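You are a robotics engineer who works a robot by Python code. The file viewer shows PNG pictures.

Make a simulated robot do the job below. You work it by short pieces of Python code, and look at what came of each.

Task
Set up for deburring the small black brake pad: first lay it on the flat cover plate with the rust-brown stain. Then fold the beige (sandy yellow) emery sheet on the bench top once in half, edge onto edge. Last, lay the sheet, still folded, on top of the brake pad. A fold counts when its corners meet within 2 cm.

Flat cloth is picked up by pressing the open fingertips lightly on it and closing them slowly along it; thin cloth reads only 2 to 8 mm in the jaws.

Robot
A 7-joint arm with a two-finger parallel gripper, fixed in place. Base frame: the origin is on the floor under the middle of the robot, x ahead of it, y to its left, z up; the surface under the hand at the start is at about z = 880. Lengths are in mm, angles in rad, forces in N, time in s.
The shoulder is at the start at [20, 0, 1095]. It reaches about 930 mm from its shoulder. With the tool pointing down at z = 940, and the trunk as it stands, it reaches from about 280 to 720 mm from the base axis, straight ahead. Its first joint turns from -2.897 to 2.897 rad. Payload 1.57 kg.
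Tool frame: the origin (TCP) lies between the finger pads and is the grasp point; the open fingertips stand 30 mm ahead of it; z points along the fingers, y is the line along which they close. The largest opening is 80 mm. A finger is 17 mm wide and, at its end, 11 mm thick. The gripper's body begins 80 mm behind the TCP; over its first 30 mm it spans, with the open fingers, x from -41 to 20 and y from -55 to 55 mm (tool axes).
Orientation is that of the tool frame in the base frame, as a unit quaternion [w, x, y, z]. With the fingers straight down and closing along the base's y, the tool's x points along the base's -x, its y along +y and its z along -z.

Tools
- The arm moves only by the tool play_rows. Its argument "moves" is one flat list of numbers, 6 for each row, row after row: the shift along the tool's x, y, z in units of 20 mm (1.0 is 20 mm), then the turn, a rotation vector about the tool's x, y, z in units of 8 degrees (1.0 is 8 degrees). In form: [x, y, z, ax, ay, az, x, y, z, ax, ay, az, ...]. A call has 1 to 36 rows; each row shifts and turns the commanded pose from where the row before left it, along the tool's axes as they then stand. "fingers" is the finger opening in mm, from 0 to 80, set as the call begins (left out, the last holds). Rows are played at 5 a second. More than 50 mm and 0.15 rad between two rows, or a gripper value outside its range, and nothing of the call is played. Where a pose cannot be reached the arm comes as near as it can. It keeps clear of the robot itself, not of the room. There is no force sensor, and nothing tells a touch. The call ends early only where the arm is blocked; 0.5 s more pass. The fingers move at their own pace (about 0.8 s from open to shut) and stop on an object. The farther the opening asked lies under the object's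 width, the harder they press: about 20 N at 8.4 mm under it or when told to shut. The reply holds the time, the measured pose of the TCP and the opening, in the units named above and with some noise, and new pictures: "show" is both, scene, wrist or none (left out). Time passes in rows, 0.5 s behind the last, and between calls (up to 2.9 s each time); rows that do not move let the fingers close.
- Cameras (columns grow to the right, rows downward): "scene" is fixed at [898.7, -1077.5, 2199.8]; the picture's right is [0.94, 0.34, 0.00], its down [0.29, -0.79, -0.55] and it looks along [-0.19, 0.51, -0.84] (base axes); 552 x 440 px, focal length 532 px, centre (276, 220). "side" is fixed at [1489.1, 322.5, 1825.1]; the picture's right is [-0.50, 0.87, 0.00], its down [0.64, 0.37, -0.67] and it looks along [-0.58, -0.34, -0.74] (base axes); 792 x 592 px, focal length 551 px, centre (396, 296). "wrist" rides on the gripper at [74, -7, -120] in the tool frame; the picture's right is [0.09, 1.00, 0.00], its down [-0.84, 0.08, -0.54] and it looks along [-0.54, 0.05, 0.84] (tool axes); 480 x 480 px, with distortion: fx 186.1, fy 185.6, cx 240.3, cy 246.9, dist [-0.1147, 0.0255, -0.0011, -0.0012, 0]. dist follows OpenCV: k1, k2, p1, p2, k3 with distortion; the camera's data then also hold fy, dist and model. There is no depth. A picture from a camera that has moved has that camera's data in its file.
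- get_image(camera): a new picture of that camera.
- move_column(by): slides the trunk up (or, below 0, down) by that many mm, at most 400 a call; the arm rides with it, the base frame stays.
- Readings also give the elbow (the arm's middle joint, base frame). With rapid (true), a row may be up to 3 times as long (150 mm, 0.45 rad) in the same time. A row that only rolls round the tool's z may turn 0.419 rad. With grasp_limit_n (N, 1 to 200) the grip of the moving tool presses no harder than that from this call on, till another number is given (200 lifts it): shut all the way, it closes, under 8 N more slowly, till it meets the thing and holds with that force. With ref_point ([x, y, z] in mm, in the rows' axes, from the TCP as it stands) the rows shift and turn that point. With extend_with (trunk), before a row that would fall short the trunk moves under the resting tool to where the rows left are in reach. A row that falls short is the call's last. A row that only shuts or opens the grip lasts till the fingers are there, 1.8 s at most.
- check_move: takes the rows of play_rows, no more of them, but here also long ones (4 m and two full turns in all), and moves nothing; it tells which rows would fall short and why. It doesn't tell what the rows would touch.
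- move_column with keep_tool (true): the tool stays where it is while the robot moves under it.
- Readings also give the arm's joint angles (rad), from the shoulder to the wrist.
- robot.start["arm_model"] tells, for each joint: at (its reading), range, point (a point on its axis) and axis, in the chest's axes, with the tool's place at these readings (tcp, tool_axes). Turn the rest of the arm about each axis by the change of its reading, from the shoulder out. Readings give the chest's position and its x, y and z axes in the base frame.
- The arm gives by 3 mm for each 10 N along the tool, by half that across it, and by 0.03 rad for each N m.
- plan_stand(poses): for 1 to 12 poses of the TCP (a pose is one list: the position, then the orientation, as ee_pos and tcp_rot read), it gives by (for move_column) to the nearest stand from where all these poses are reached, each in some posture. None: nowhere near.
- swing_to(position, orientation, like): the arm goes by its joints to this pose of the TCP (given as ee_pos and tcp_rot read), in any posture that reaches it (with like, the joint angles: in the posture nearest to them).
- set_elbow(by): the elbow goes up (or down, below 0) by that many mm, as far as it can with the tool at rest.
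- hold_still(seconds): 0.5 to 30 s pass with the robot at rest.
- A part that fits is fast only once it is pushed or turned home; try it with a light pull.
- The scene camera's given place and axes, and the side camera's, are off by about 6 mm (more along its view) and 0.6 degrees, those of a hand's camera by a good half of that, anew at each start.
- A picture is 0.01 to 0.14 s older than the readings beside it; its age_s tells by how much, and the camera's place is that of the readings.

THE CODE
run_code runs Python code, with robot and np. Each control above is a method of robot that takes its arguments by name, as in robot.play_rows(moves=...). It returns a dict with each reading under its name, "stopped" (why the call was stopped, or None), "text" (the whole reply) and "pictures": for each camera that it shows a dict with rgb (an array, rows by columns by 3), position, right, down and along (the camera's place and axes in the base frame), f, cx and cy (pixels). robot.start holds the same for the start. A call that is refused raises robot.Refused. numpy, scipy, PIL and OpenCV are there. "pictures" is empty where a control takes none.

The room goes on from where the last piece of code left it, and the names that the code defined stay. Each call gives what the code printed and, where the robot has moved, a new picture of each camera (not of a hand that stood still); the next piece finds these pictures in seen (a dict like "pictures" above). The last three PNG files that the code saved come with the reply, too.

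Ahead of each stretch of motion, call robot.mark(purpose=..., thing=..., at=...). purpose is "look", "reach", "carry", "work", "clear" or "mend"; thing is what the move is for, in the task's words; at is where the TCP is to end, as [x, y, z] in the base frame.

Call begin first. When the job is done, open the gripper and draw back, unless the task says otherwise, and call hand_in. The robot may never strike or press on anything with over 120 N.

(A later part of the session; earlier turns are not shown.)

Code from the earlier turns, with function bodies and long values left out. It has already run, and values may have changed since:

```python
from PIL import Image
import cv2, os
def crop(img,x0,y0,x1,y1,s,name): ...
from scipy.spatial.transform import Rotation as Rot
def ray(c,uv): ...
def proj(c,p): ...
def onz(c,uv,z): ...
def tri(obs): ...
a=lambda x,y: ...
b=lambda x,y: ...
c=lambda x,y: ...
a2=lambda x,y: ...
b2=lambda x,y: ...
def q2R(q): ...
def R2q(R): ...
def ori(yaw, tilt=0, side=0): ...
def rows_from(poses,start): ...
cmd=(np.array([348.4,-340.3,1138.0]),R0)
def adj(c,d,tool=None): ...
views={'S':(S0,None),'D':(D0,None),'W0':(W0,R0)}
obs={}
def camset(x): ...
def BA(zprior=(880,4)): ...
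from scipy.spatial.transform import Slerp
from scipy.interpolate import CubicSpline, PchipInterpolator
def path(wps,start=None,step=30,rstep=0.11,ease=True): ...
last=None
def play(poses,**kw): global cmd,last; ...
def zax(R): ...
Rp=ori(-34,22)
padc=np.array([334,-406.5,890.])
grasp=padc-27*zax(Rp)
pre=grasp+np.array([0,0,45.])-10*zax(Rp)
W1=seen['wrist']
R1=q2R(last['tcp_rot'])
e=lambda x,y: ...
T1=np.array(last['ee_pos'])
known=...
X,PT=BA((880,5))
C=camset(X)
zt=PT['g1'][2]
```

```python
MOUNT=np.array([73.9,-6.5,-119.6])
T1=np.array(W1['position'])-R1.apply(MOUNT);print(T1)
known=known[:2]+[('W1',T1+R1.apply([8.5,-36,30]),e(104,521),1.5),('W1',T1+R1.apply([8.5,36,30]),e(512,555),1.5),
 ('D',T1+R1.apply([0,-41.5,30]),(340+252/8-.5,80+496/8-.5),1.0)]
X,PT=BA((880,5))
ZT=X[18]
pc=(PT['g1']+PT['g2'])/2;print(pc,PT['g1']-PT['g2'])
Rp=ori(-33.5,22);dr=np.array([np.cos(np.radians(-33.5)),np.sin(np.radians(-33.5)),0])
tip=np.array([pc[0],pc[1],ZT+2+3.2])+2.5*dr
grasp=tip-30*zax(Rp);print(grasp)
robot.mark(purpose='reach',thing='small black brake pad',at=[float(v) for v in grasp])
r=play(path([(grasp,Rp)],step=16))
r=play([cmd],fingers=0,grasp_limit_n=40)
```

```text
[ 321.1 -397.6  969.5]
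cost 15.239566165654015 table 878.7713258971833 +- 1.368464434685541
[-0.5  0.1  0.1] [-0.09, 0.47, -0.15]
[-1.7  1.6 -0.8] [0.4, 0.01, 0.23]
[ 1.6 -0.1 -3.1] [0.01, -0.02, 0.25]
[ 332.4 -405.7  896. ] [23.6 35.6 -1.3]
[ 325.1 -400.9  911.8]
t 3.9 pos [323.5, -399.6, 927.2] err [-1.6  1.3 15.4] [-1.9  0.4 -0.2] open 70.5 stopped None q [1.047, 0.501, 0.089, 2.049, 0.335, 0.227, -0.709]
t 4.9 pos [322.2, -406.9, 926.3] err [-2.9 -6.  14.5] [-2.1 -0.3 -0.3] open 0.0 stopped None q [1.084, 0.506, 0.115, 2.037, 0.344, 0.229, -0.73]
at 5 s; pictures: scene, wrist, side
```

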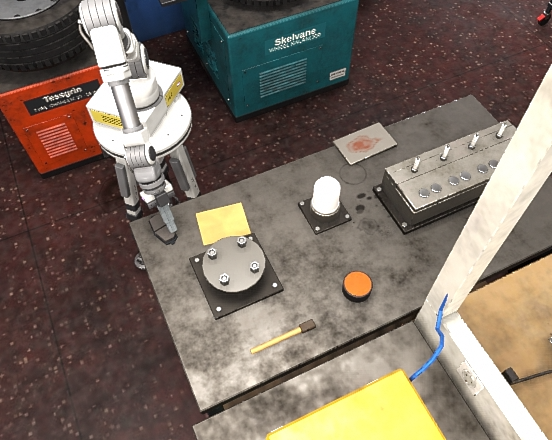

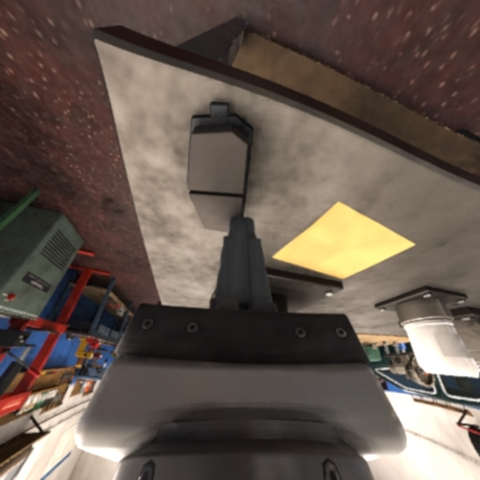

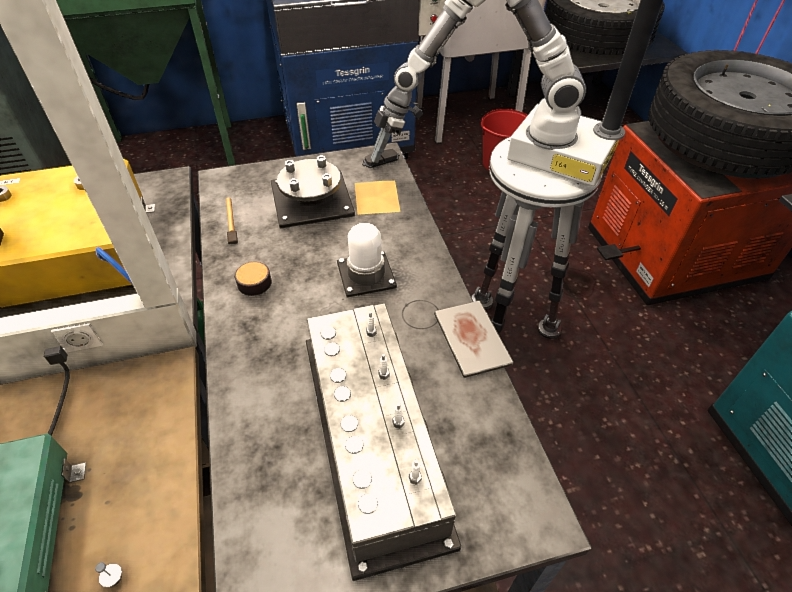

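```python
W2=seen['wrist'];print(W2['position'],last['text'])
crop(W2['rgb'],150,80,330,260,6,'a.png')
crop(seen['scene']['rgb'],130,170,220,260,10,'b.png')
crop(seen['side']['rgb'],340,100,440,190,10,'c.png')
R2=q2R(last['tcp_rot']);c2=adj(W2,X[12:18],R2)
print(np.array(W2['position'])-R2.apply(MOUNT))
```

```text
[ 224.  -347.1 1010.3] time_s: 4.9
ee_pos: [322.2, -406.9, 926.3]
tcp_rot: [0.19, 0.282, 0.938, -0.072]
opening: 0.0
joint angles: [1.084, 0.506, 0.115, 2.037, 0.344, 0.229, -0.73]
elbow: [118.7, -177.9, 1393.3]
joints allow a turn about the tool's z of: [4.538, -3.665]
trunk travel left (down, up): [-275.0, 205.0]
chest position: [-1.3, 1.1, 1093.9]
chest axes: [[1.0, 0.0, 0.0015], [0.0, 1.0, -0.0011], [-0.0015, 0.0011, 1.0]]
[ 322.2 -407.7  929.7]
at 5 s; pictures: a.png, b.png, c.png
```

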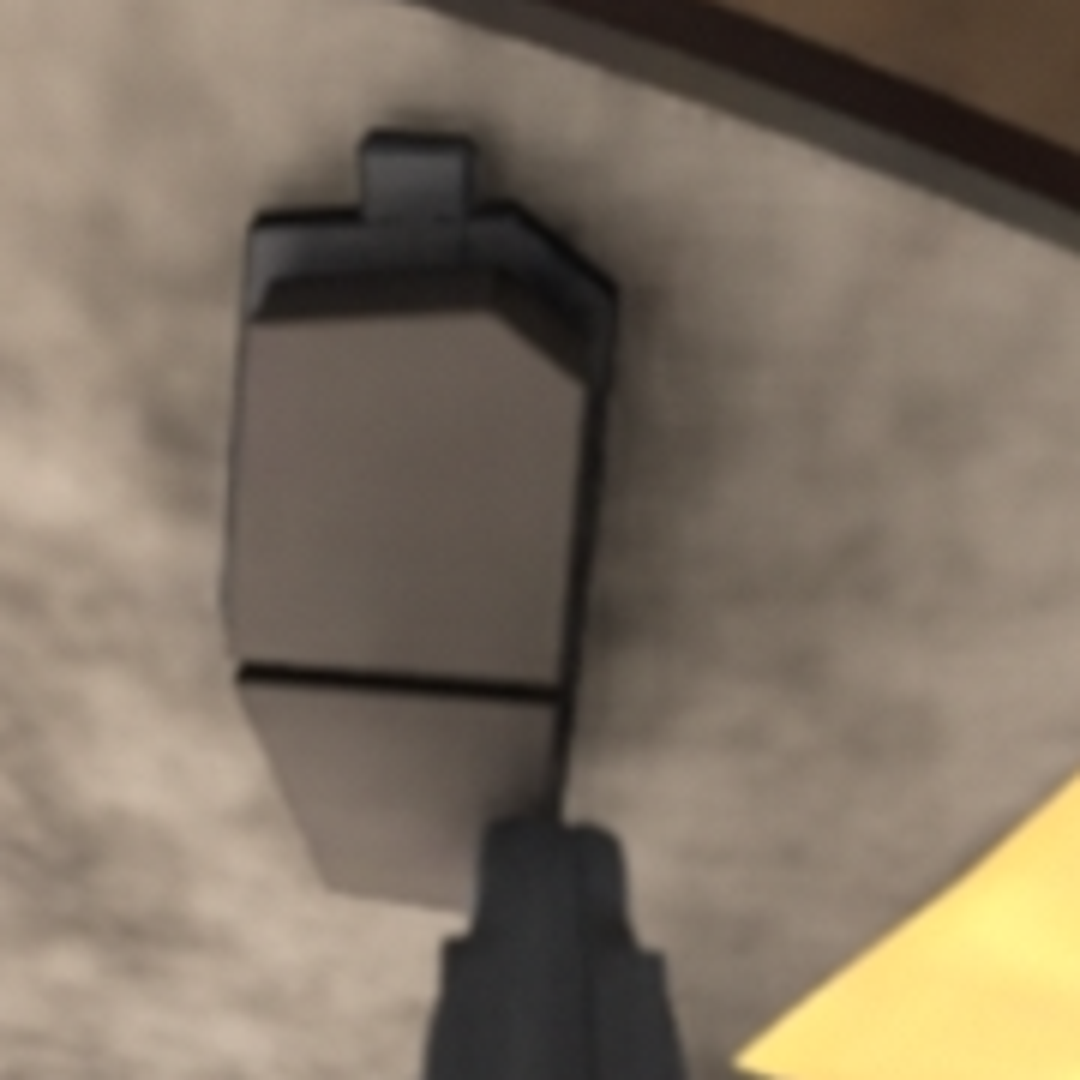

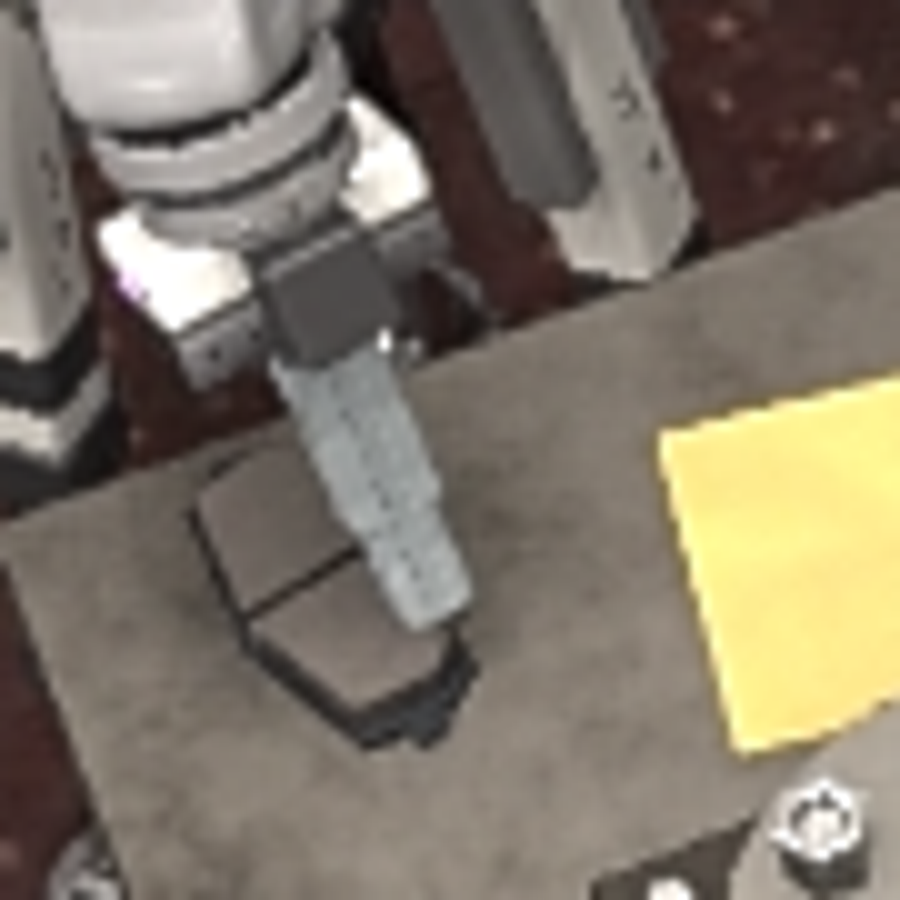

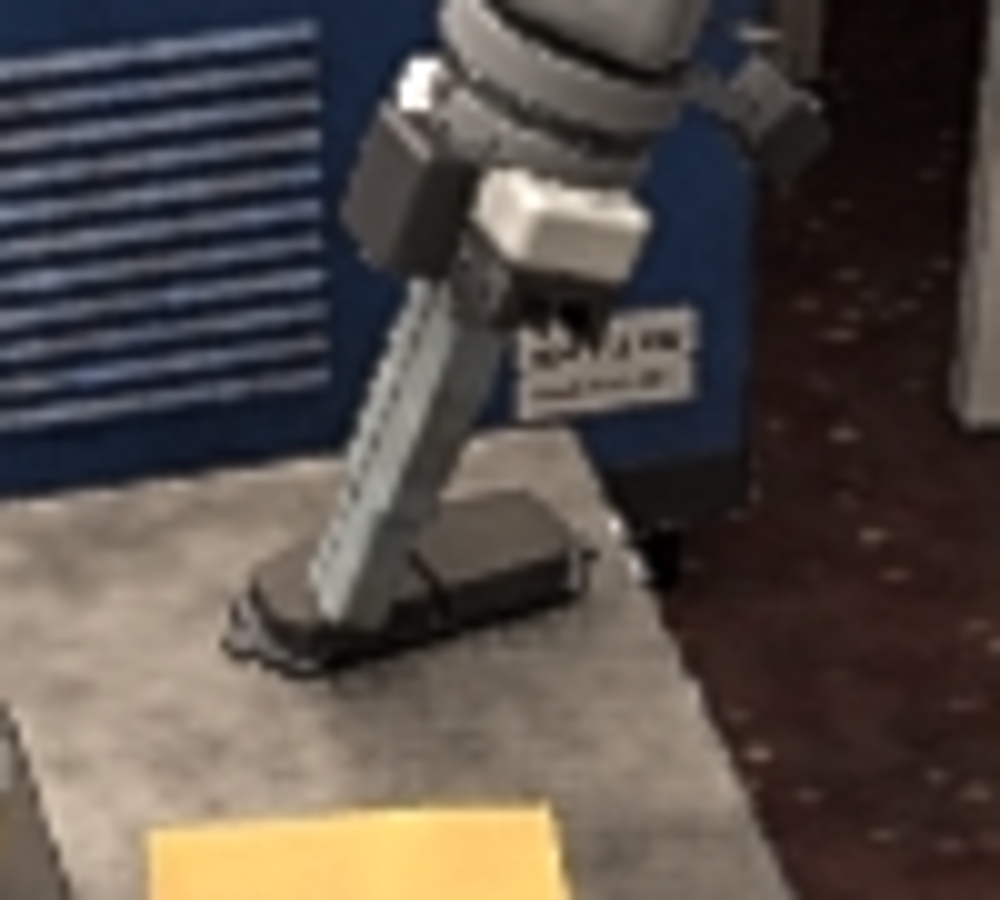

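```python
C=camset(X)
f=lambda x,y:(150+x/6-.5,80+y/6-.5)
print(onz(c2,f(240,675),896),onz(c2,f(560,694),896),onz(C['S'],(130+24.6-.5,170+62.2-.5),896),onz(C['D'],(340+43.8-.5,100+59-.5),896))
up=np.array([324,-404,948.])
robot.mark(purpose='mend',thing='small black brake pad',at=[float(v) for v in up])
r=play(path([(up,Rp)],step=20))
```

```text
[ 283.4 -435.4  896. ] [ 305.6 -398.4  896. ] [ 282.1 -436.5  896. ] [ 305.5 -398.2  896. ]
t 6.2 pos [324.7, -403.1, 946.1] err [ 0.7  0.9 -1.9] [-0.   0.1  0.2] open 0.0 stopped None q [1.07, 0.464, 0.096, 2.018, 0.33, 0.325, -0.705]
at 6 s; pictures: scene, wrist, side
```

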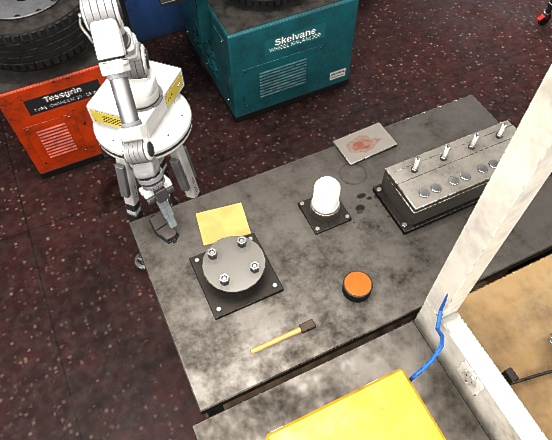

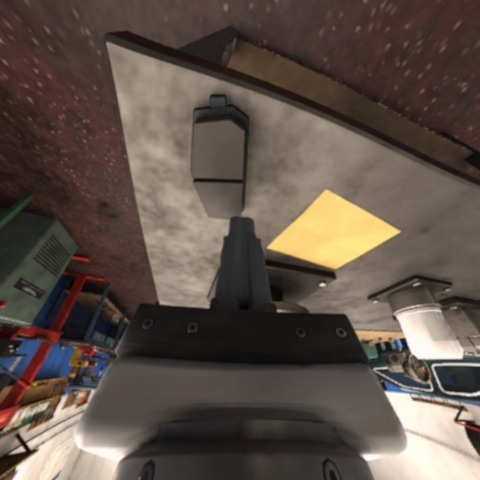

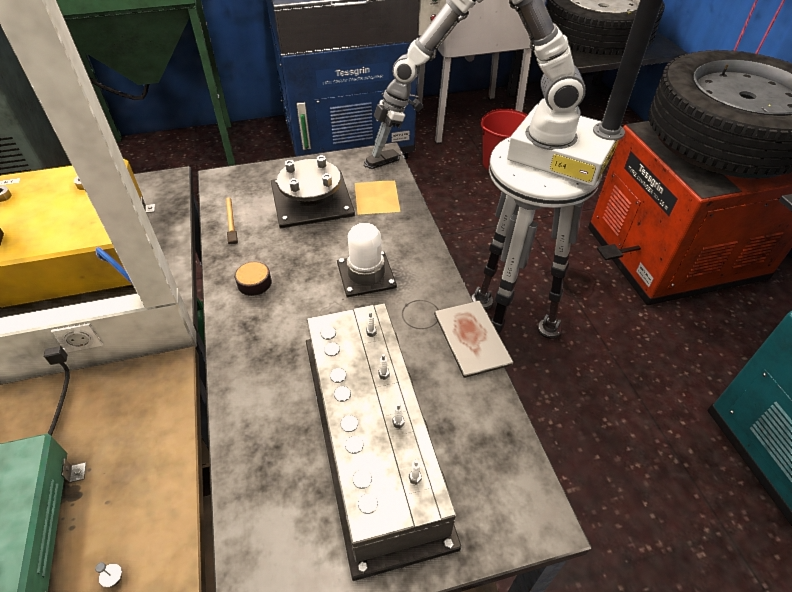

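```python
def wcam(pic=None,R=None):
    pic=pic or seen['wrist'];return adj(pic,X[12:18],R or cmd[1])
c3=wcam();print(onz(c3,(194,180),896),onz(c3,(243,182),896))
yawp=-31.3
Rp=ori(yawp,22);dr=np.array([np.cos(np.radians(yawp)),np.sin(np.radians(yawp)),0])
tip=np.array([294.3,-417,ZT+2+3.2])+2.5*dr
grasp=tip-30*zax(Rp);print(grasp)
robot.mark(purpose='mend',thing='small black brake pad',at=[float(v) for v in grasp])
r=play(path([(grasp+[0,0,31],Rp)],step=20),fingers=80)
```

```text
[ 285.6 -430.   896. ] [ 307.2 -393.5  896. ]
[ 286.8 -412.5  911.8]
t 7.4 pos [287.6, -411.0, 941.8] err [ 0.8  1.5 -1. ] [-0.2  0.2 -0.3] open 80.0 stopped None q [1.23, 0.454, 0.178, 2.058, 0.358, 0.321, -0.857]
at 7 s; pictures: scene, wrist, side
```

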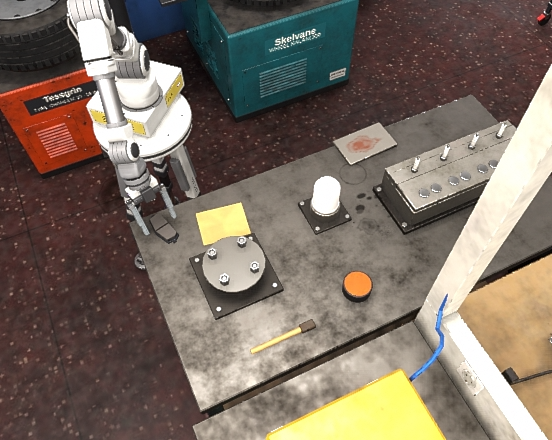

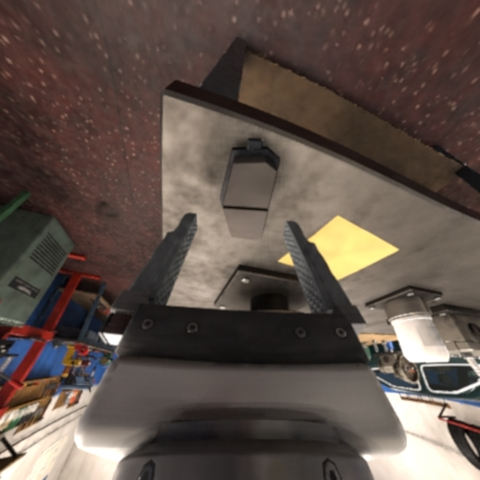

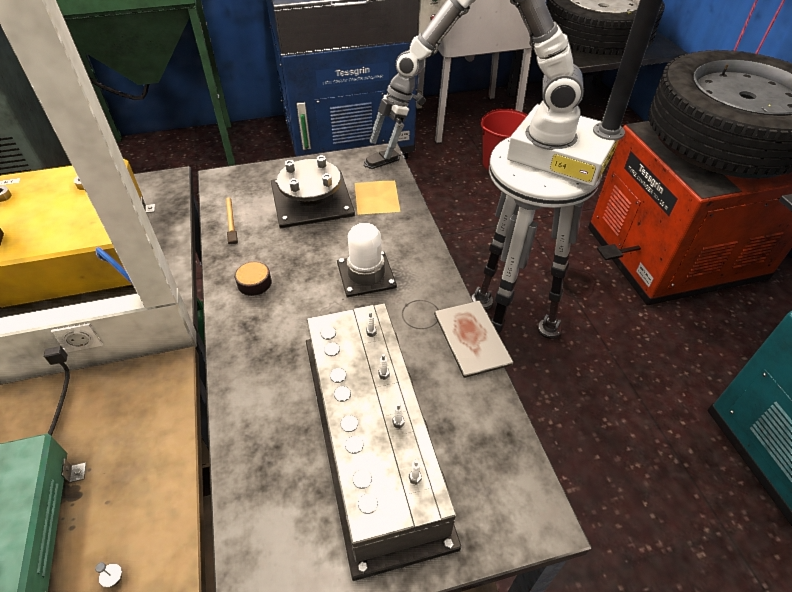

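```python
c3=wcam();g=[onz(c3,(223,206.5),896),onz(c3,(267,209.5),896)];print(g)
pc=(g[0]+g[1])/2
tip=np.array([pc[0],pc[1],ZT+2+3.2])+2.5*dr
grasp=tip-30*zax(Rp);print(grasp)
robot.mark(purpose='reach',thing='small black brake pad',at=[float(v) for v in grasp])
r=play(path([(grasp,Rp)],step=14))
if abs(r['ee_pos'][2]-grasp[2])<3.5:
    r=play([cmd],fingers=0,grasp_limit_n=40)
```

```text
[array([ 284. , -430.8,  896. ]), array([ 305.4, -394. ,  896. ])]
[ 287.2 -407.9  911.8]
t 8.7 pos [287.7, -407.9, 910.1] err [ 0.5 -0.  -1.7] [-0.1  0.2 -0.2] open 80.0 stopped None q [1.253, 0.522, 0.213, 2.079, 0.374, 0.232, -0.887]
t 9.9 pos [287.6, -407.8, 910.0] err [ 0.4  0.1 -1.8] [ 0.  -0.   0.2] open 50.6 stopped None q [1.264, 0.524, 0.222, 2.079, 0.374, 0.234, -0.895]
at 10 s; pictures: scene, wrist, side
```

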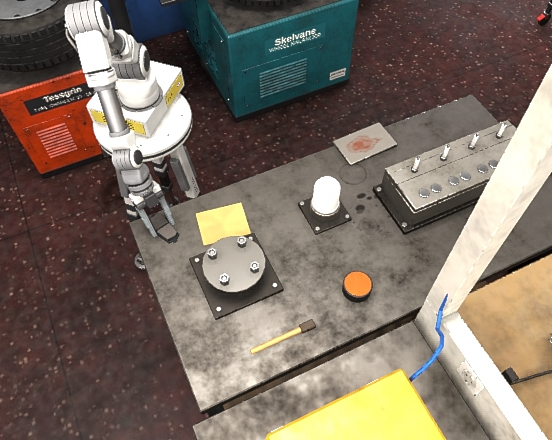

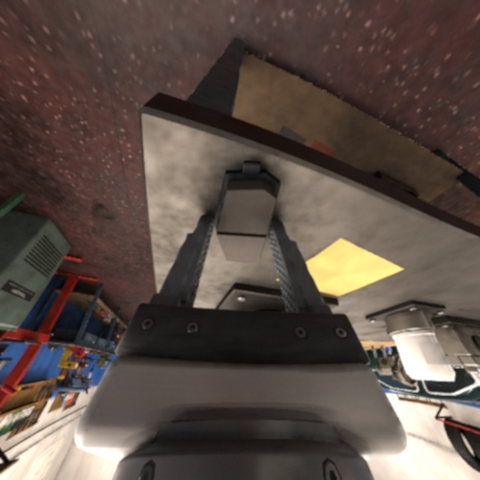

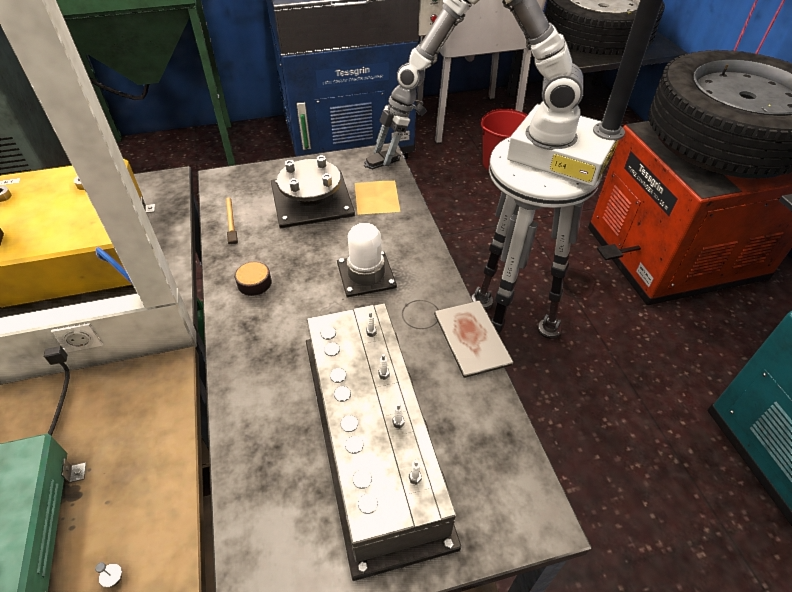

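```python
Rq=ori(47,22);dq=np.array([np.cos(np.radians(47)),np.sin(np.radians(47)),0])
tgt=np.array([764.5,96,0])
place=np.array([tgt[0],tgt[1],ZT+10+2+3.2])+2.5*dq-30*zax(Rq)
hover=place+[0,0,35]
wps=[(grasp+[3,3,45],Rp),(np.array([380,-320,1000.]),ori(-18,22)),(np.array([640,-30,1000.]),ori(30,22)),(hover,Rq)]
ps=path(wps,step=36)
print(len(ps),place,robot.check_move(moves=rows_from(ps+[(place,Rq)],cmd))['text'])
robot.mark(purpose='carry',thing='small black brake pad',at=[float(v) for v in place])
r=play(ps)
```

```text
23 [758.5  89.6 921.8] every row is in reach
t 15.0 pos [758.0, 89.7, 955.0] err [-0.5  0.1 -1.8] [ 0.1 -0.1  0.2] open 50.6 stopped None q [0.08, 1.169, 0.387, 0.665, -0.094, 1.054, -0.761]
at 15 s; pictures: scene, wrist, side
```

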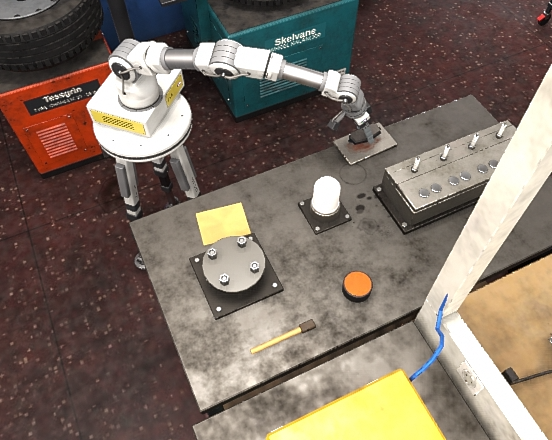

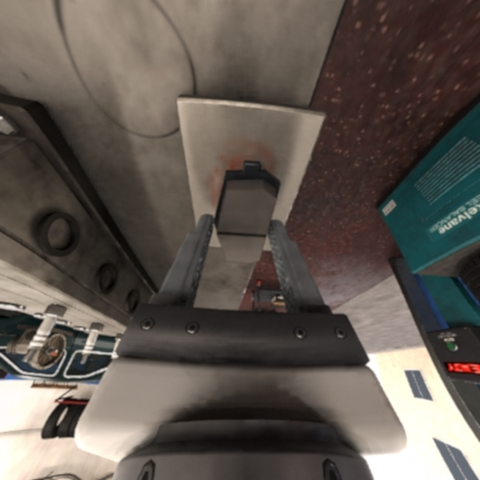

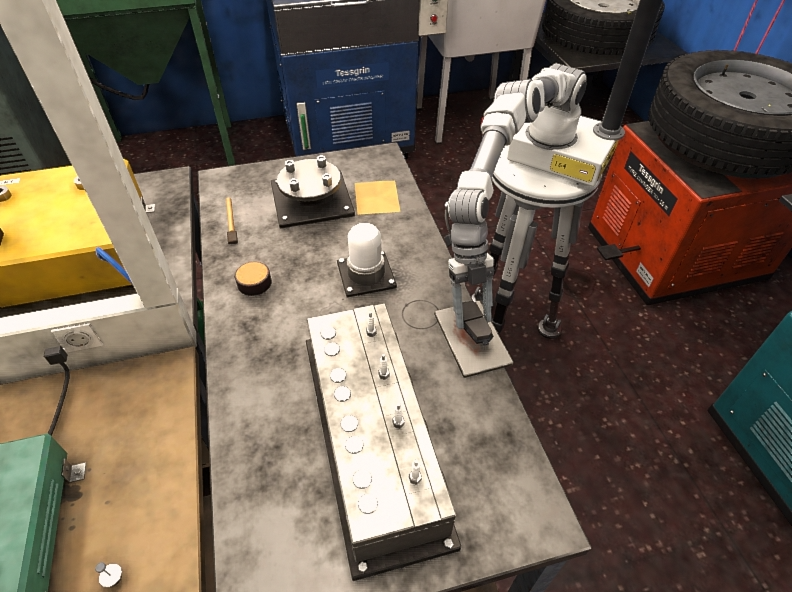

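```python
W4=seen['wrist'];crop(W4['rgb'],160,80,340,280,5,'a.png')
print(np.array(W4['position'])-cmd[1].apply(MOUNT))
c4=wcam()
for k in ('P1','P4'): print(k,proj(c4,PT[k]),PT[k])
```

```text
[758.9  89.4 955. ]
P1 [326.8 116.5] [668.6  73.6 888.4]
P4 [177.7 100.1] [747.8   0.9 888.3]
at 15 s; pictures: a.png
```

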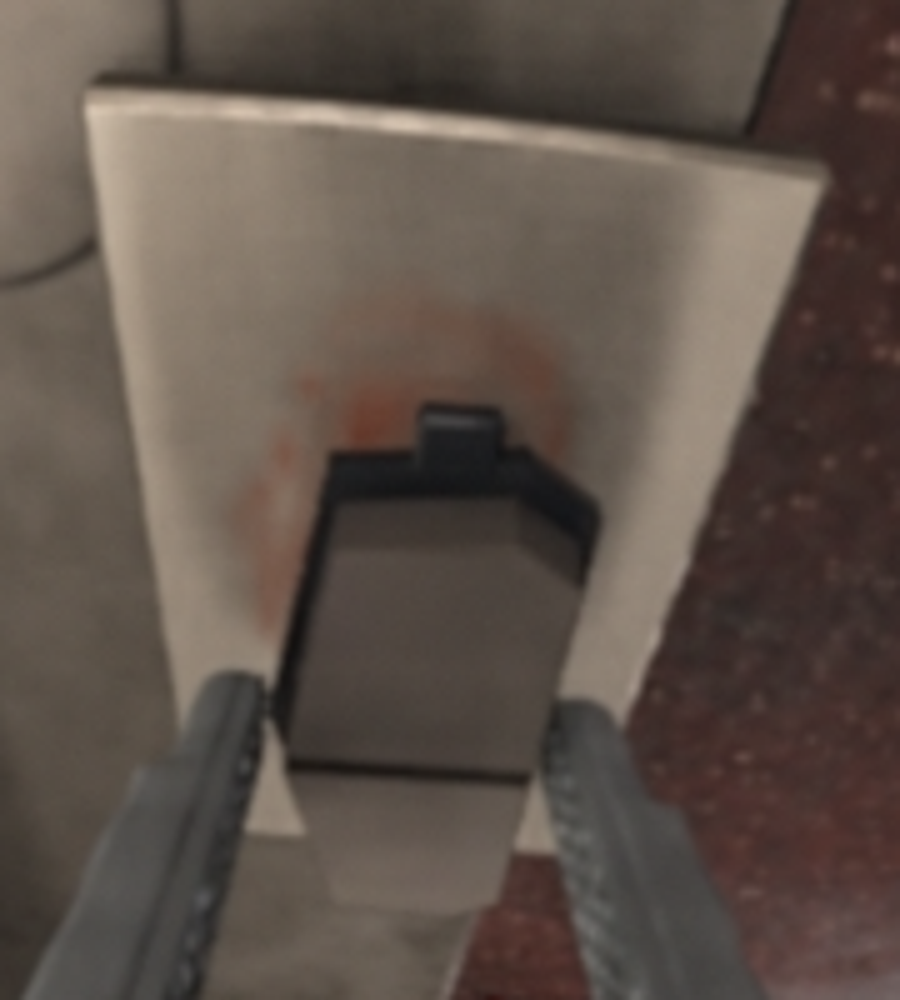

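```python
place[2]=921.2
r=play(path([(place,Rq)],step=12))
robot.mark(purpose='clear',thing='small black brake pad',at=[float(v) for v in place+[0,0,50]])
r=play([cmd],fingers=70)
```

```text
t 16.5 pos [759.9, 90.6, 923.5] err [1.4 1.  2.3] [ 0.2 -0.2 -0. ] open 50.6 stopped None q [0.082, 1.206, 0.382, 0.688, -0.094, 0.998, -0.77]
t 17.1 pos [759.2, 89.1, 922.5] err [ 0.7 -0.5  1.3] [ 0.2 -0.2  0.1] open 69.2 stopped None q [0.084, 1.208, 0.384, 0.686, -0.094, 0.997, -0.771]
at 17 s; pictures: scene, wrist, side
```

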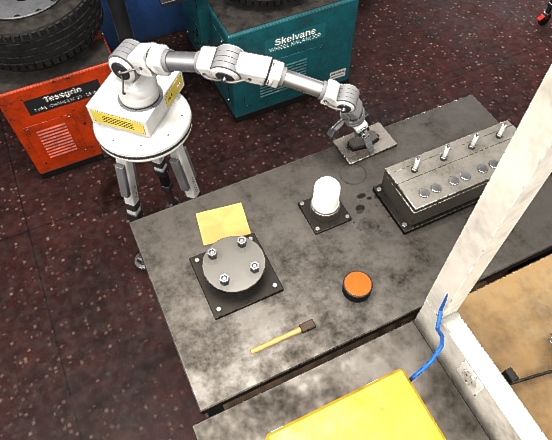

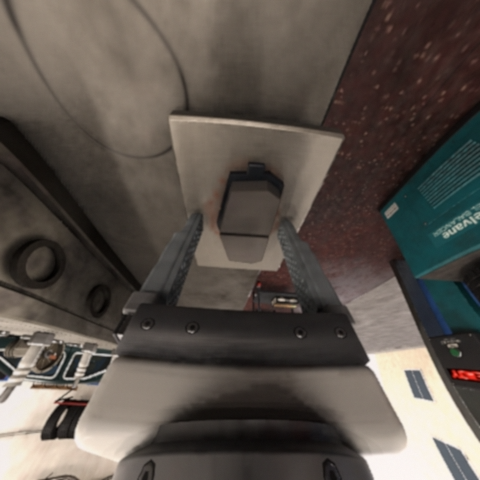

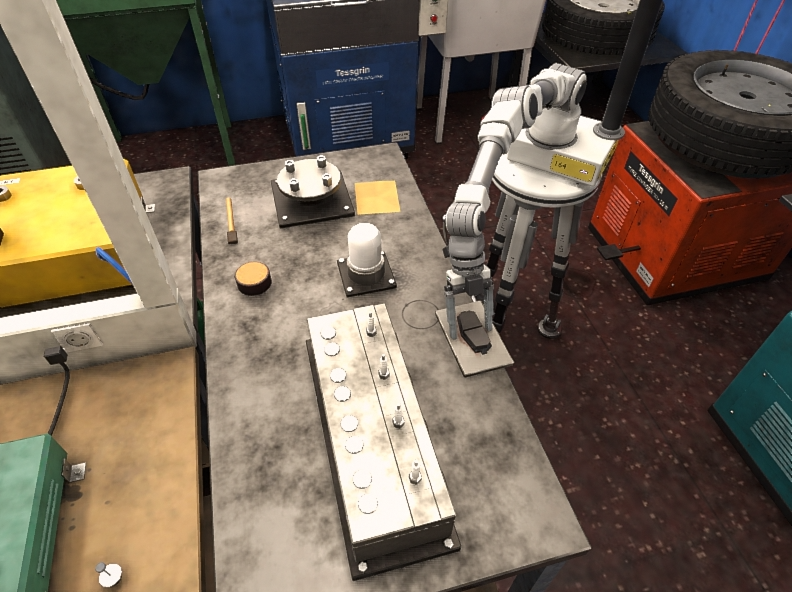

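```python
def rect(cam,org,u,v,ur,vr,z,s=4):
    us=np.arange(ur[0],ur[1],1/s);vs=np.arange(vr[1],vr[0],-1/s)
    U,V=np.meshgrid(us,vs);Pw=np.array([org[0],org[1],z])+U[...,None]*np.array(u)+V[...,None]*np.array(v)
    q=Pw-cam['position'];x=q@cam['right'];y=q@cam['down'];zz=q@cam['along'];x=x/zz;y=y/zz
    if 'dist' in cam:
        k1,k2,p1,p2,k3=cam['dist'];r=x*x+y*y;sc=1+k1*r+k2*r*r
        x,y=x*sc+2*p1*x*y+p2*(r+2*x*x),y*sc+p1*(r+2*y*y)+2*p2*x*y
    mx=cam['cx']+cam['f']*x;my=cam['cy']+cam.get('fy',cam['f'])*y
    return cv2.remap(np.asarray(cam['rgb'],np.uint8),mx.astype('f4'),my.astype('f4'),cv2.INTER_CUBIC)
sc=(PT['A']+PT['B']+PT['C']+PT['D'])/4
U=(PT['B']-PT['A']+PT['C']-PT['D']);U[2]=0;L=np.linalg.norm(U)/2;U/=np.linalg.norm(U);V=np.array([-U[1],U[0],0])
print(sc,U*100,L,np.degrees(np.arctan2(U[1],U[0])),[( (PT[k]-sc)@U,(PT[k]-sc)@V) for k in 'ABCD'])
C=camset(X);ims=[]
for cam in (C['W0'],c2,C['D'],C['S']):
    im=rect(cam,sc,U,V,(-80,80),(-68,68),ZT+1,3).astype(float)
    g=im[...,1]+im[...,2];m=g[60:-60,60:-60]
    ims.append(np.clip((g-np.median(m))/(m.std()*5)+.5,0,1)*255)
Image.fromarray(np.vstack([np.hstack(ims[:2]),np.hstack(ims[2:])]).astype('u1')).save('a.png')
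def fix(name): return adj(seen[name],X[0:6] if name=='scene' else X[6:12])
pcn=(PT['P1']+PT['P2']+PT['P3']+PT['P4'])/4;dq2=np.array([-dq[1],dq[0],0])
Image.fromarray(np.vstack([rect(c_,pcn,dq,dq2,(-110,110),(-70,70),889,3) for c_ in (C['D'],fix('side'),wcam())])).save('b.png')
```

```text
[ 450.7 -332.6  879.7] [80.5 59.4  0. ] 140.3629595213809 36.42924944258547 [(np.float64(-70.1465527430657), np.float64(57.77900002668303)), (np.float64(69.68984715248315), np.float64(57.507525393366315)), (np.float64(70.6731123688978), np.float64(-57.50752539336628)), (np.float64(-70.21640677831526), np.float64(-57.779000026682965))]
at 17 s; pictures: a.png, b.png
```

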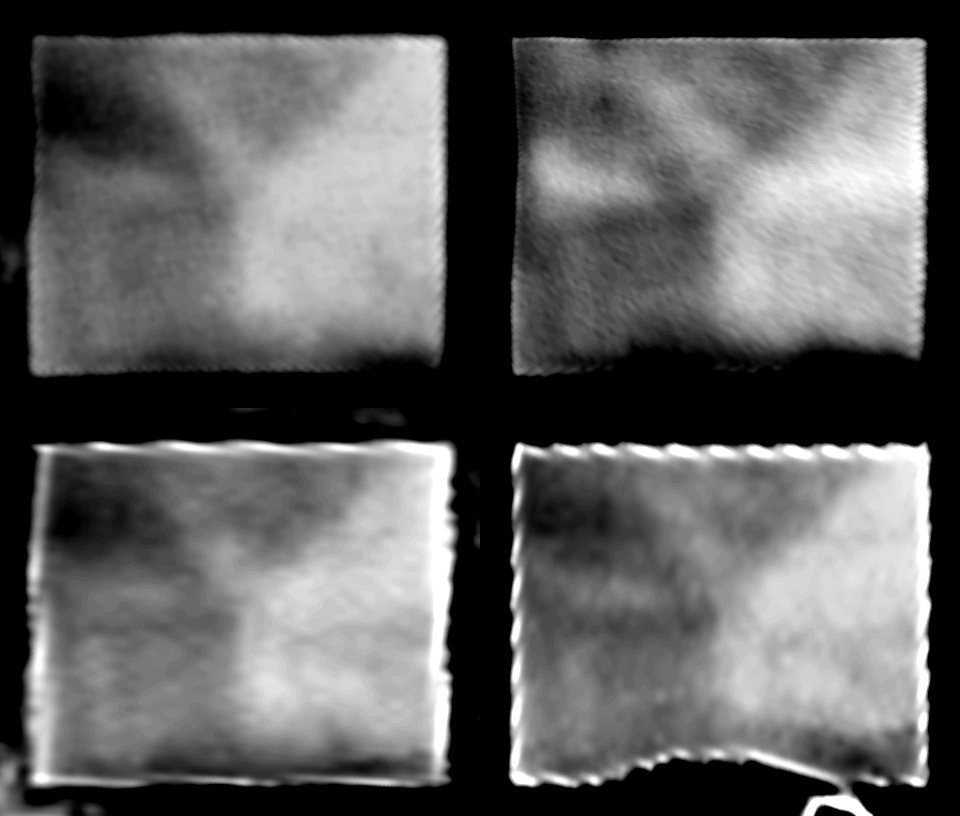

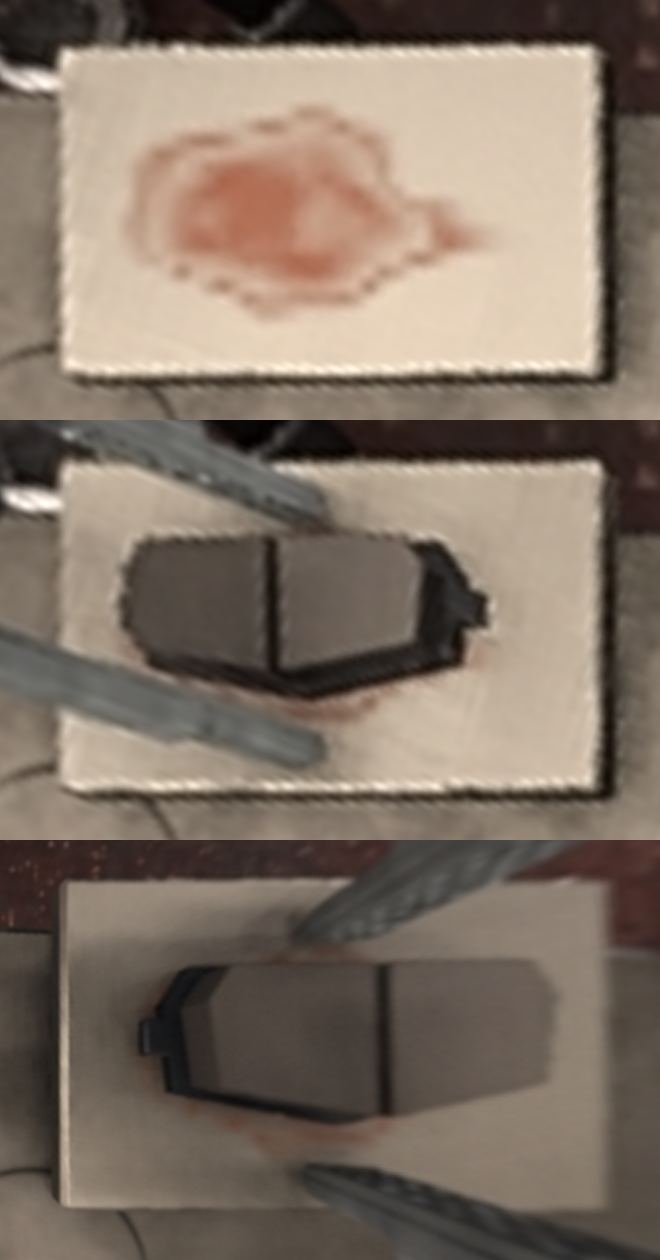

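```python
def S(u,v,z): return np.array([sc[0],sc[1],0])+u*U+v*V+np.array([0,0,z])
YS=np.degrees(np.arctan2(U[1],U[0]))-90
Rs=ori(YS)
r=play(path([(place+[-4,-4,45],Rq)],step=22))
hov=S(48,0,ZT+30+30)
robot.mark(purpose='reach',thing='beige emery sheet',at=[float(v) for v in S(48,0,ZT+30)])
ps=path([(np.array([660,5,1005.]),ori(22,17)),(np.array([520,-235,985.]),ori(-40,3)),(hov,Rs)],step=38,rstep=.12)
print(len(ps),robot.check_move(moves=rows_from(ps,cmd))['text'])
r=play(ps,fingers=36)
```

```text
t 18.6 pos [754.3, 86.7, 965.1] err [-0.2  1.1 -1.1] [ 0.2 -0.2 -0. ] open 69.7 stopped None q [0.091, 1.138, 0.386, 0.7, -0.089, 1.052, -0.759]
18 every row is in reach
t 22.5 pos [489.7, -302.9, 937.6] err [ 0.4  1.2 -1.2] [0.1 0.2 0.2] open 35.6 stopped None q [0.468, 0.742, -0.162, 1.478, 0.136, 0.935, 0.264]
at 23 s; pictures: scene, wrist, side
```

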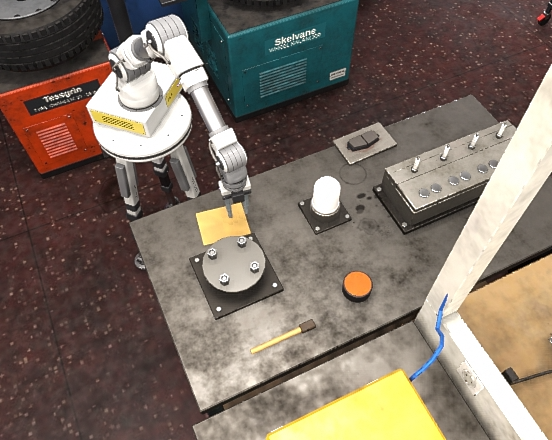

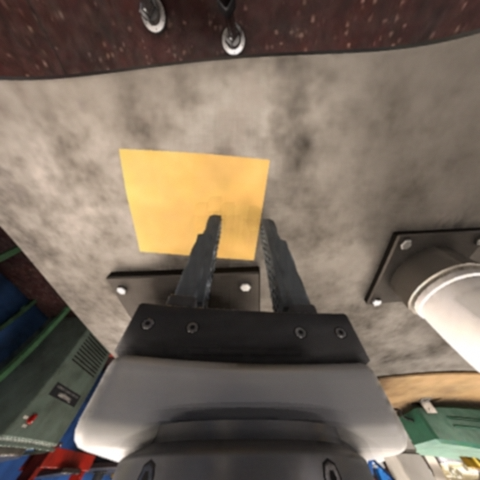

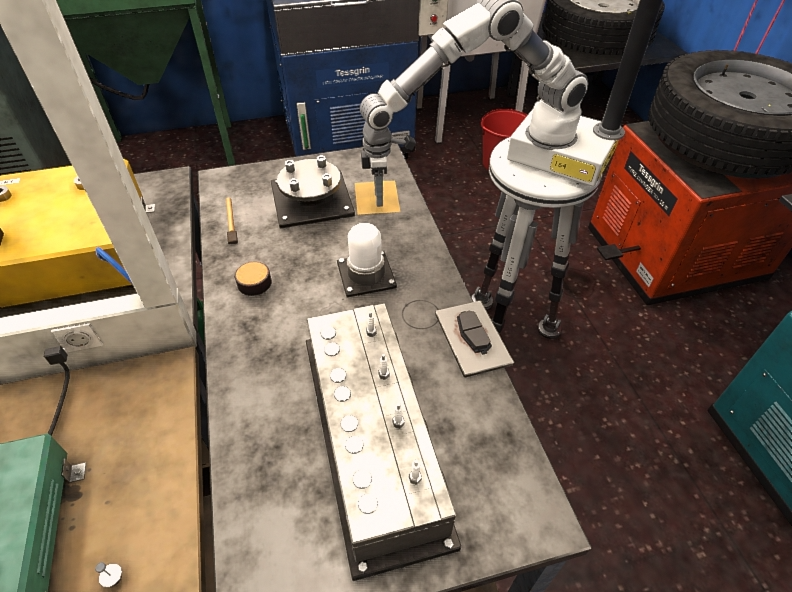

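```python
W5=seen['wrist'];c5=wcam();print(np.array(W5['position'])-cmd[1].apply(MOUNT))
for k in 'ABCD': print(k,proj(c5,PT[k]))
crop(W5['rgb'],105,135,295,285,6,'a.png')
ims=[np.asarray(W5['rgb'],float)]+[np.asarray(robot.get_image(camera='wrist')['pictures']['wrist']['rgb'],float) for i in range(3)]
cc=dict(c5);cc['rgb']=np.mean(ims,0)
im=rect(cc,sc,U,V,(-80,80),(-68,68),ZT+1,6).astype(float)
g=im[...,1]+im[...,2]+im[...,0];g=cv2.GaussianBlur(g,(0,0),3);m=g[120:400,120:-120]
Image.fromarray((np.clip((g-np.median(m))/(m.std()*6)+.5,0,1)*255).astype('u1')).save('b.png')
```

```text
[ 489.  -302.9  938.5]
A [116.5 147.7]
B [268.9 158.9]
C [254.  260.3]
D [139.  251.5]
at 23 s; pictures: a.png, b.png
```

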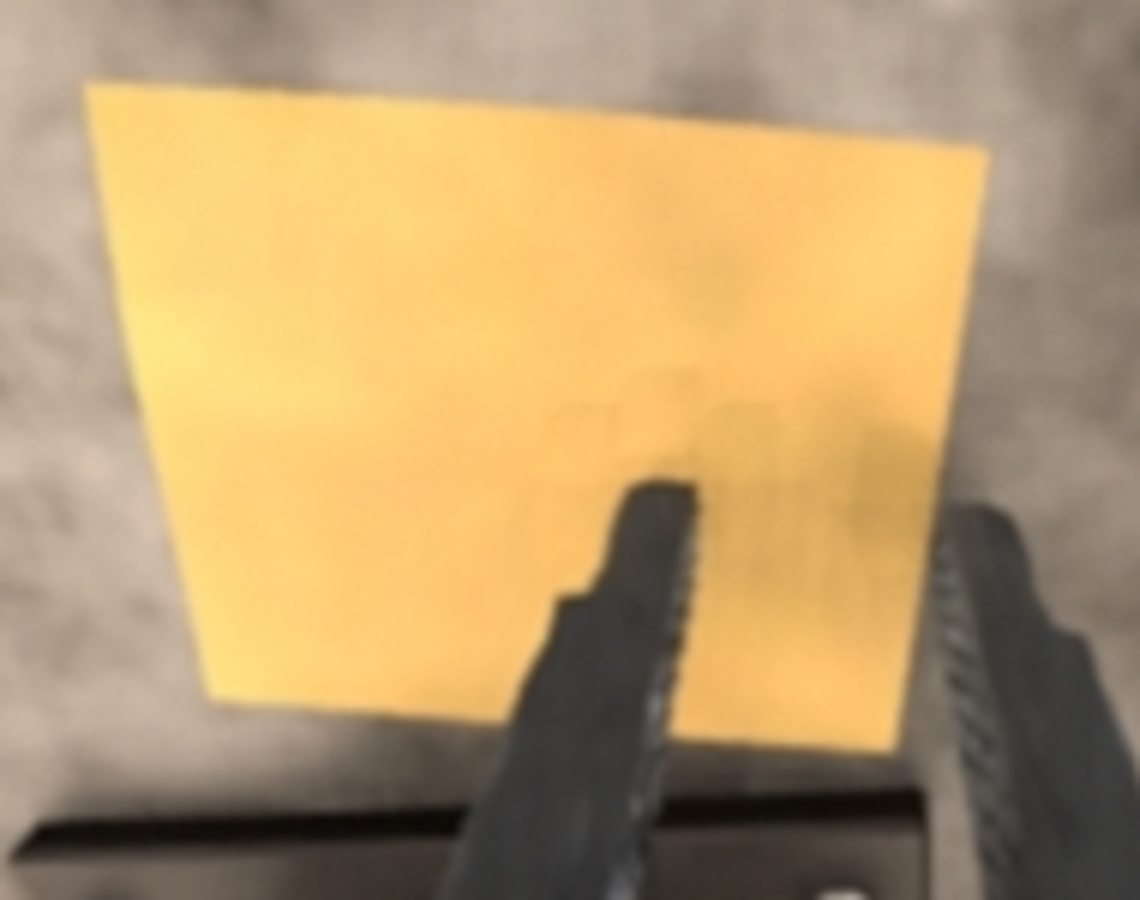

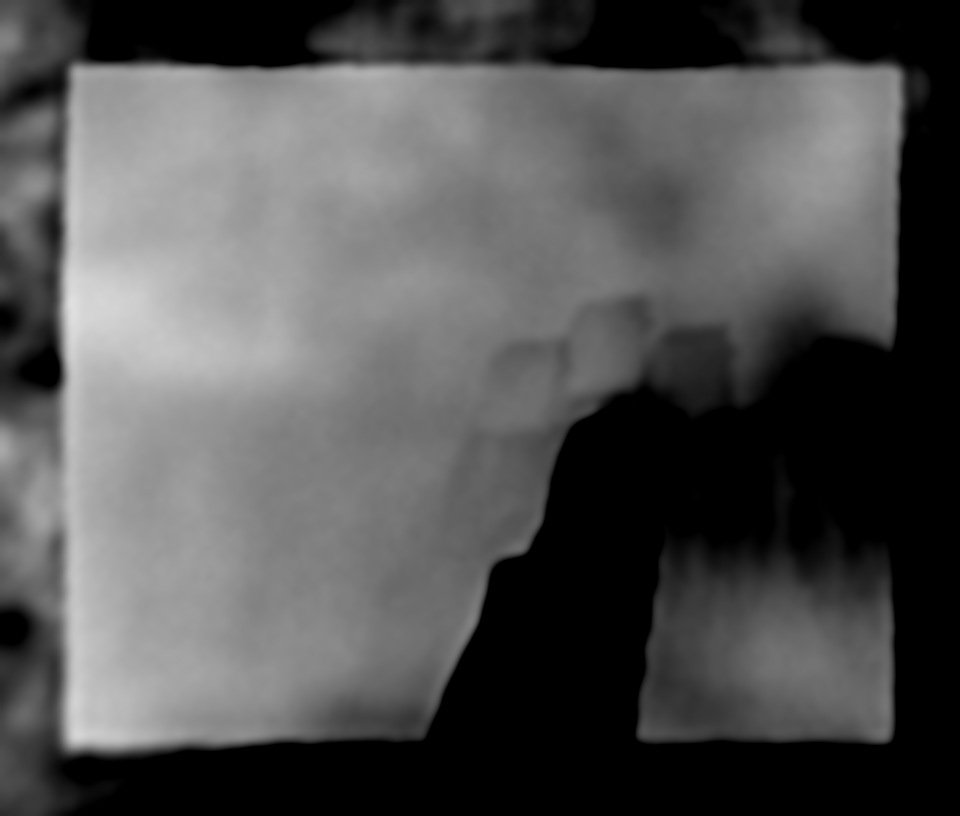

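```python
views['W5']=(W5,cmd[1])
h=lambda x,y:(105+x/6-.5,135+y/6-.5)
for k,uv in {'A':h(84,82),'B':h(991,149),'C':h(897,753),'D':h(209,699),'bolt1':(245,287.3),'bolt3':(121.7,290),'fb1':(405.5,244.5),'fb3':(376.5,302.5)}.items(): obs[k]['W5']=uv
T5=np.array(W5['position'])-cmd[1].apply(MOUNT)
known+=[('W5',T5+cmd[1].apply([8.5,-18,30]),h(696,483),1.5),('W5',T5+cmd[1].apply([8.5,18,30]),h(940,503),1.5)]
X,PT=BA((880,5))
C=camset(X)
for v,p,uv,s in known: print(v,proj(C[v],p)-uv)
for k in 'ABCD': print(k,PT[k],(PT[k]-sc)@U,(PT[k]-sc)@V)
for t in (30,45,55):
    print(t,robot.check_move(moves=rows_from([(S(10,0,970),ori(YS,0,t/2)),(S(-75,0,915),ori(YS,0,t))],cmd))['text'])
```

```text
cost 18.33470400492149 table 878.4391801767872 +- 1.0919193339210724
[-0.1 -0.5  0.7] [-0.09, 0.44, -0.14]
[-0.4  2.8 -0.8] [0.38, 0.02, 0.26]
[ 1.4  0.1 -3.8] [0.06, -0.02, 0.22]
D [ 0.4 -1. ]
D [-0.4 -0.8]
W1 [ 0.4 -0.2]
W1 [-1.1 -0.4]
D [ 0.2 -0.4]
W5 [0.2 0.5]
W5 [-0.2  0.5]
A [ 361.  -327.8  879. ] -69.31174494353301 57.19367229179612
B [ 473.6 -244.9  879.4] 70.52721242585271 57.043201189003646
C [ 542.2 -337.1  879.6] 71.01629334874873 -57.907562570925926
D [ 428.9 -421.   879.3] -70.0384551873563 -58.13347139714583
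30 every row is in reach
45 every row is in reach
55 every row is in reach
at 23 s; pictures: scene, wrist, side
```

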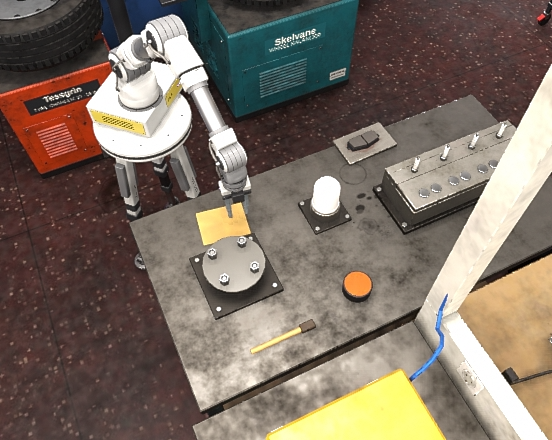

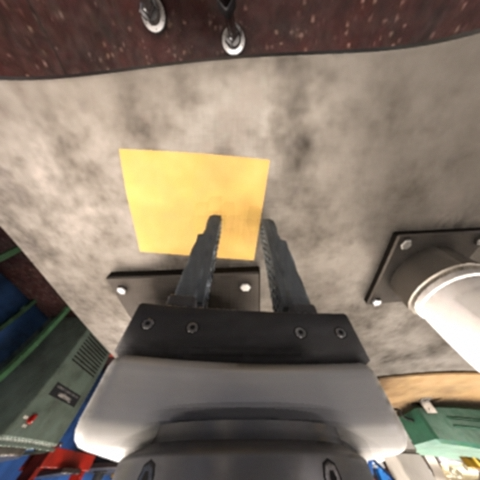

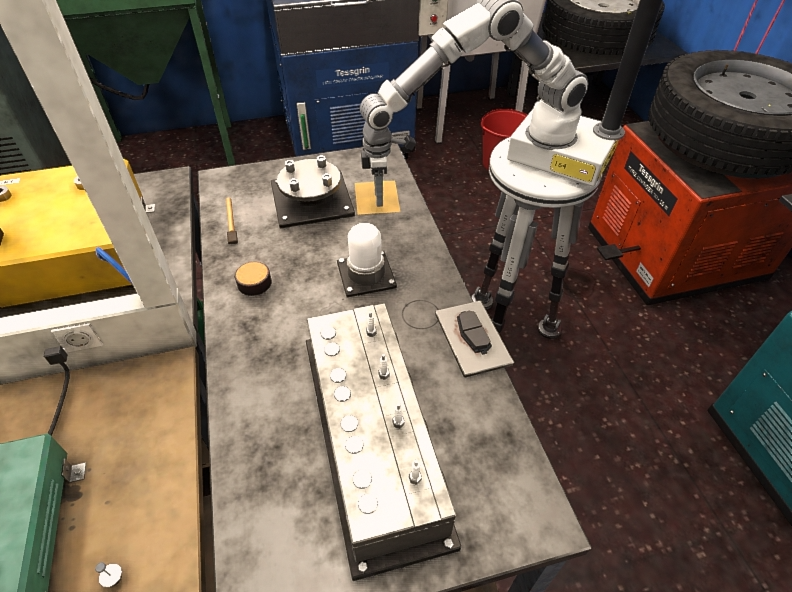

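```python
pin=S(50,-1,908.6)
robot.mark(purpose='reach',thing='beige emery sheet',at=[float(v) for v in pin])
r=play([(S(48.5,-.3,932),Rs),(S(49.5,-.7,921),Rs),(S(50,-1,913),Rs),(S(50,-1,910),Rs),(pin,Rs)],fingers=32)
```

```text
t 23.6 pos [491.7, -303.5, 911.0] err [0.2 0.3 2.4] [0.  0.  0.1] open 31.7 stopped None q [0.469, 0.787, -0.157, 1.482, 0.143, 0.885, 0.262]
at 24 s; pictures: scene, wrist, side
```

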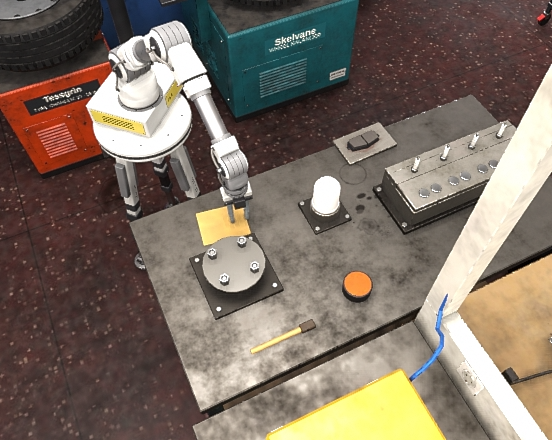

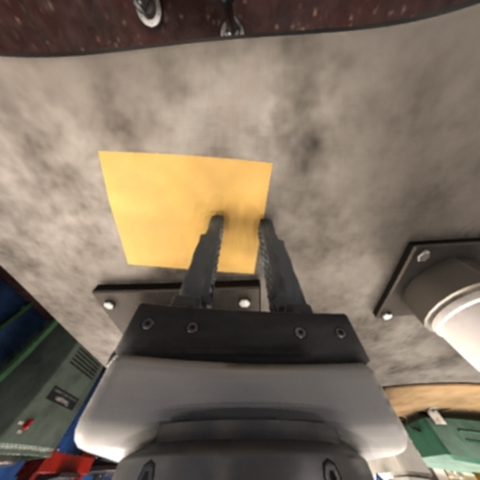

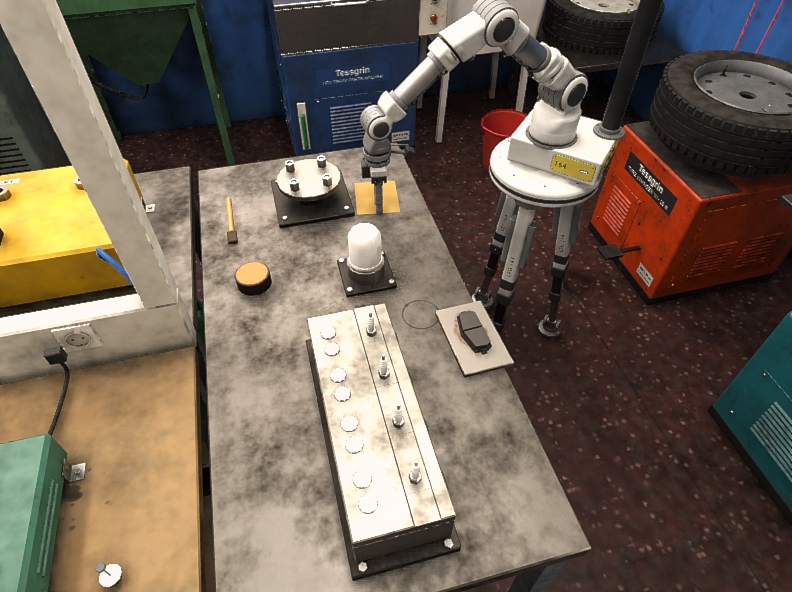

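```python
crop(seen['wrist']['rgb'],190,185,300,265,8,'b.png')
robot.mark(purpose='work',thing='beige emery sheet',at=[float(v) for v in pin])
pin=pin+[0,0,0.7]
r=play([(pin,Rs)]*6,fingers=0,grasp_limit_n=7.5)
im=robot.get_image(camera='wrist')['pictures']['wrist']
crop(im['rgb'],90,130,300,290,5,'a.png')
```

```text
t 27.0 pos [491.6, -303.6, 911.1] err [0.1 0.2 1.8] [-0.2 -0.3 -0. ] open 2.0 stopped None q [0.469, 0.784, -0.157, 1.489, 0.145, 0.876, 0.262]
at 27 s; pictures: scene, wrist, side, b.png, a.png
```

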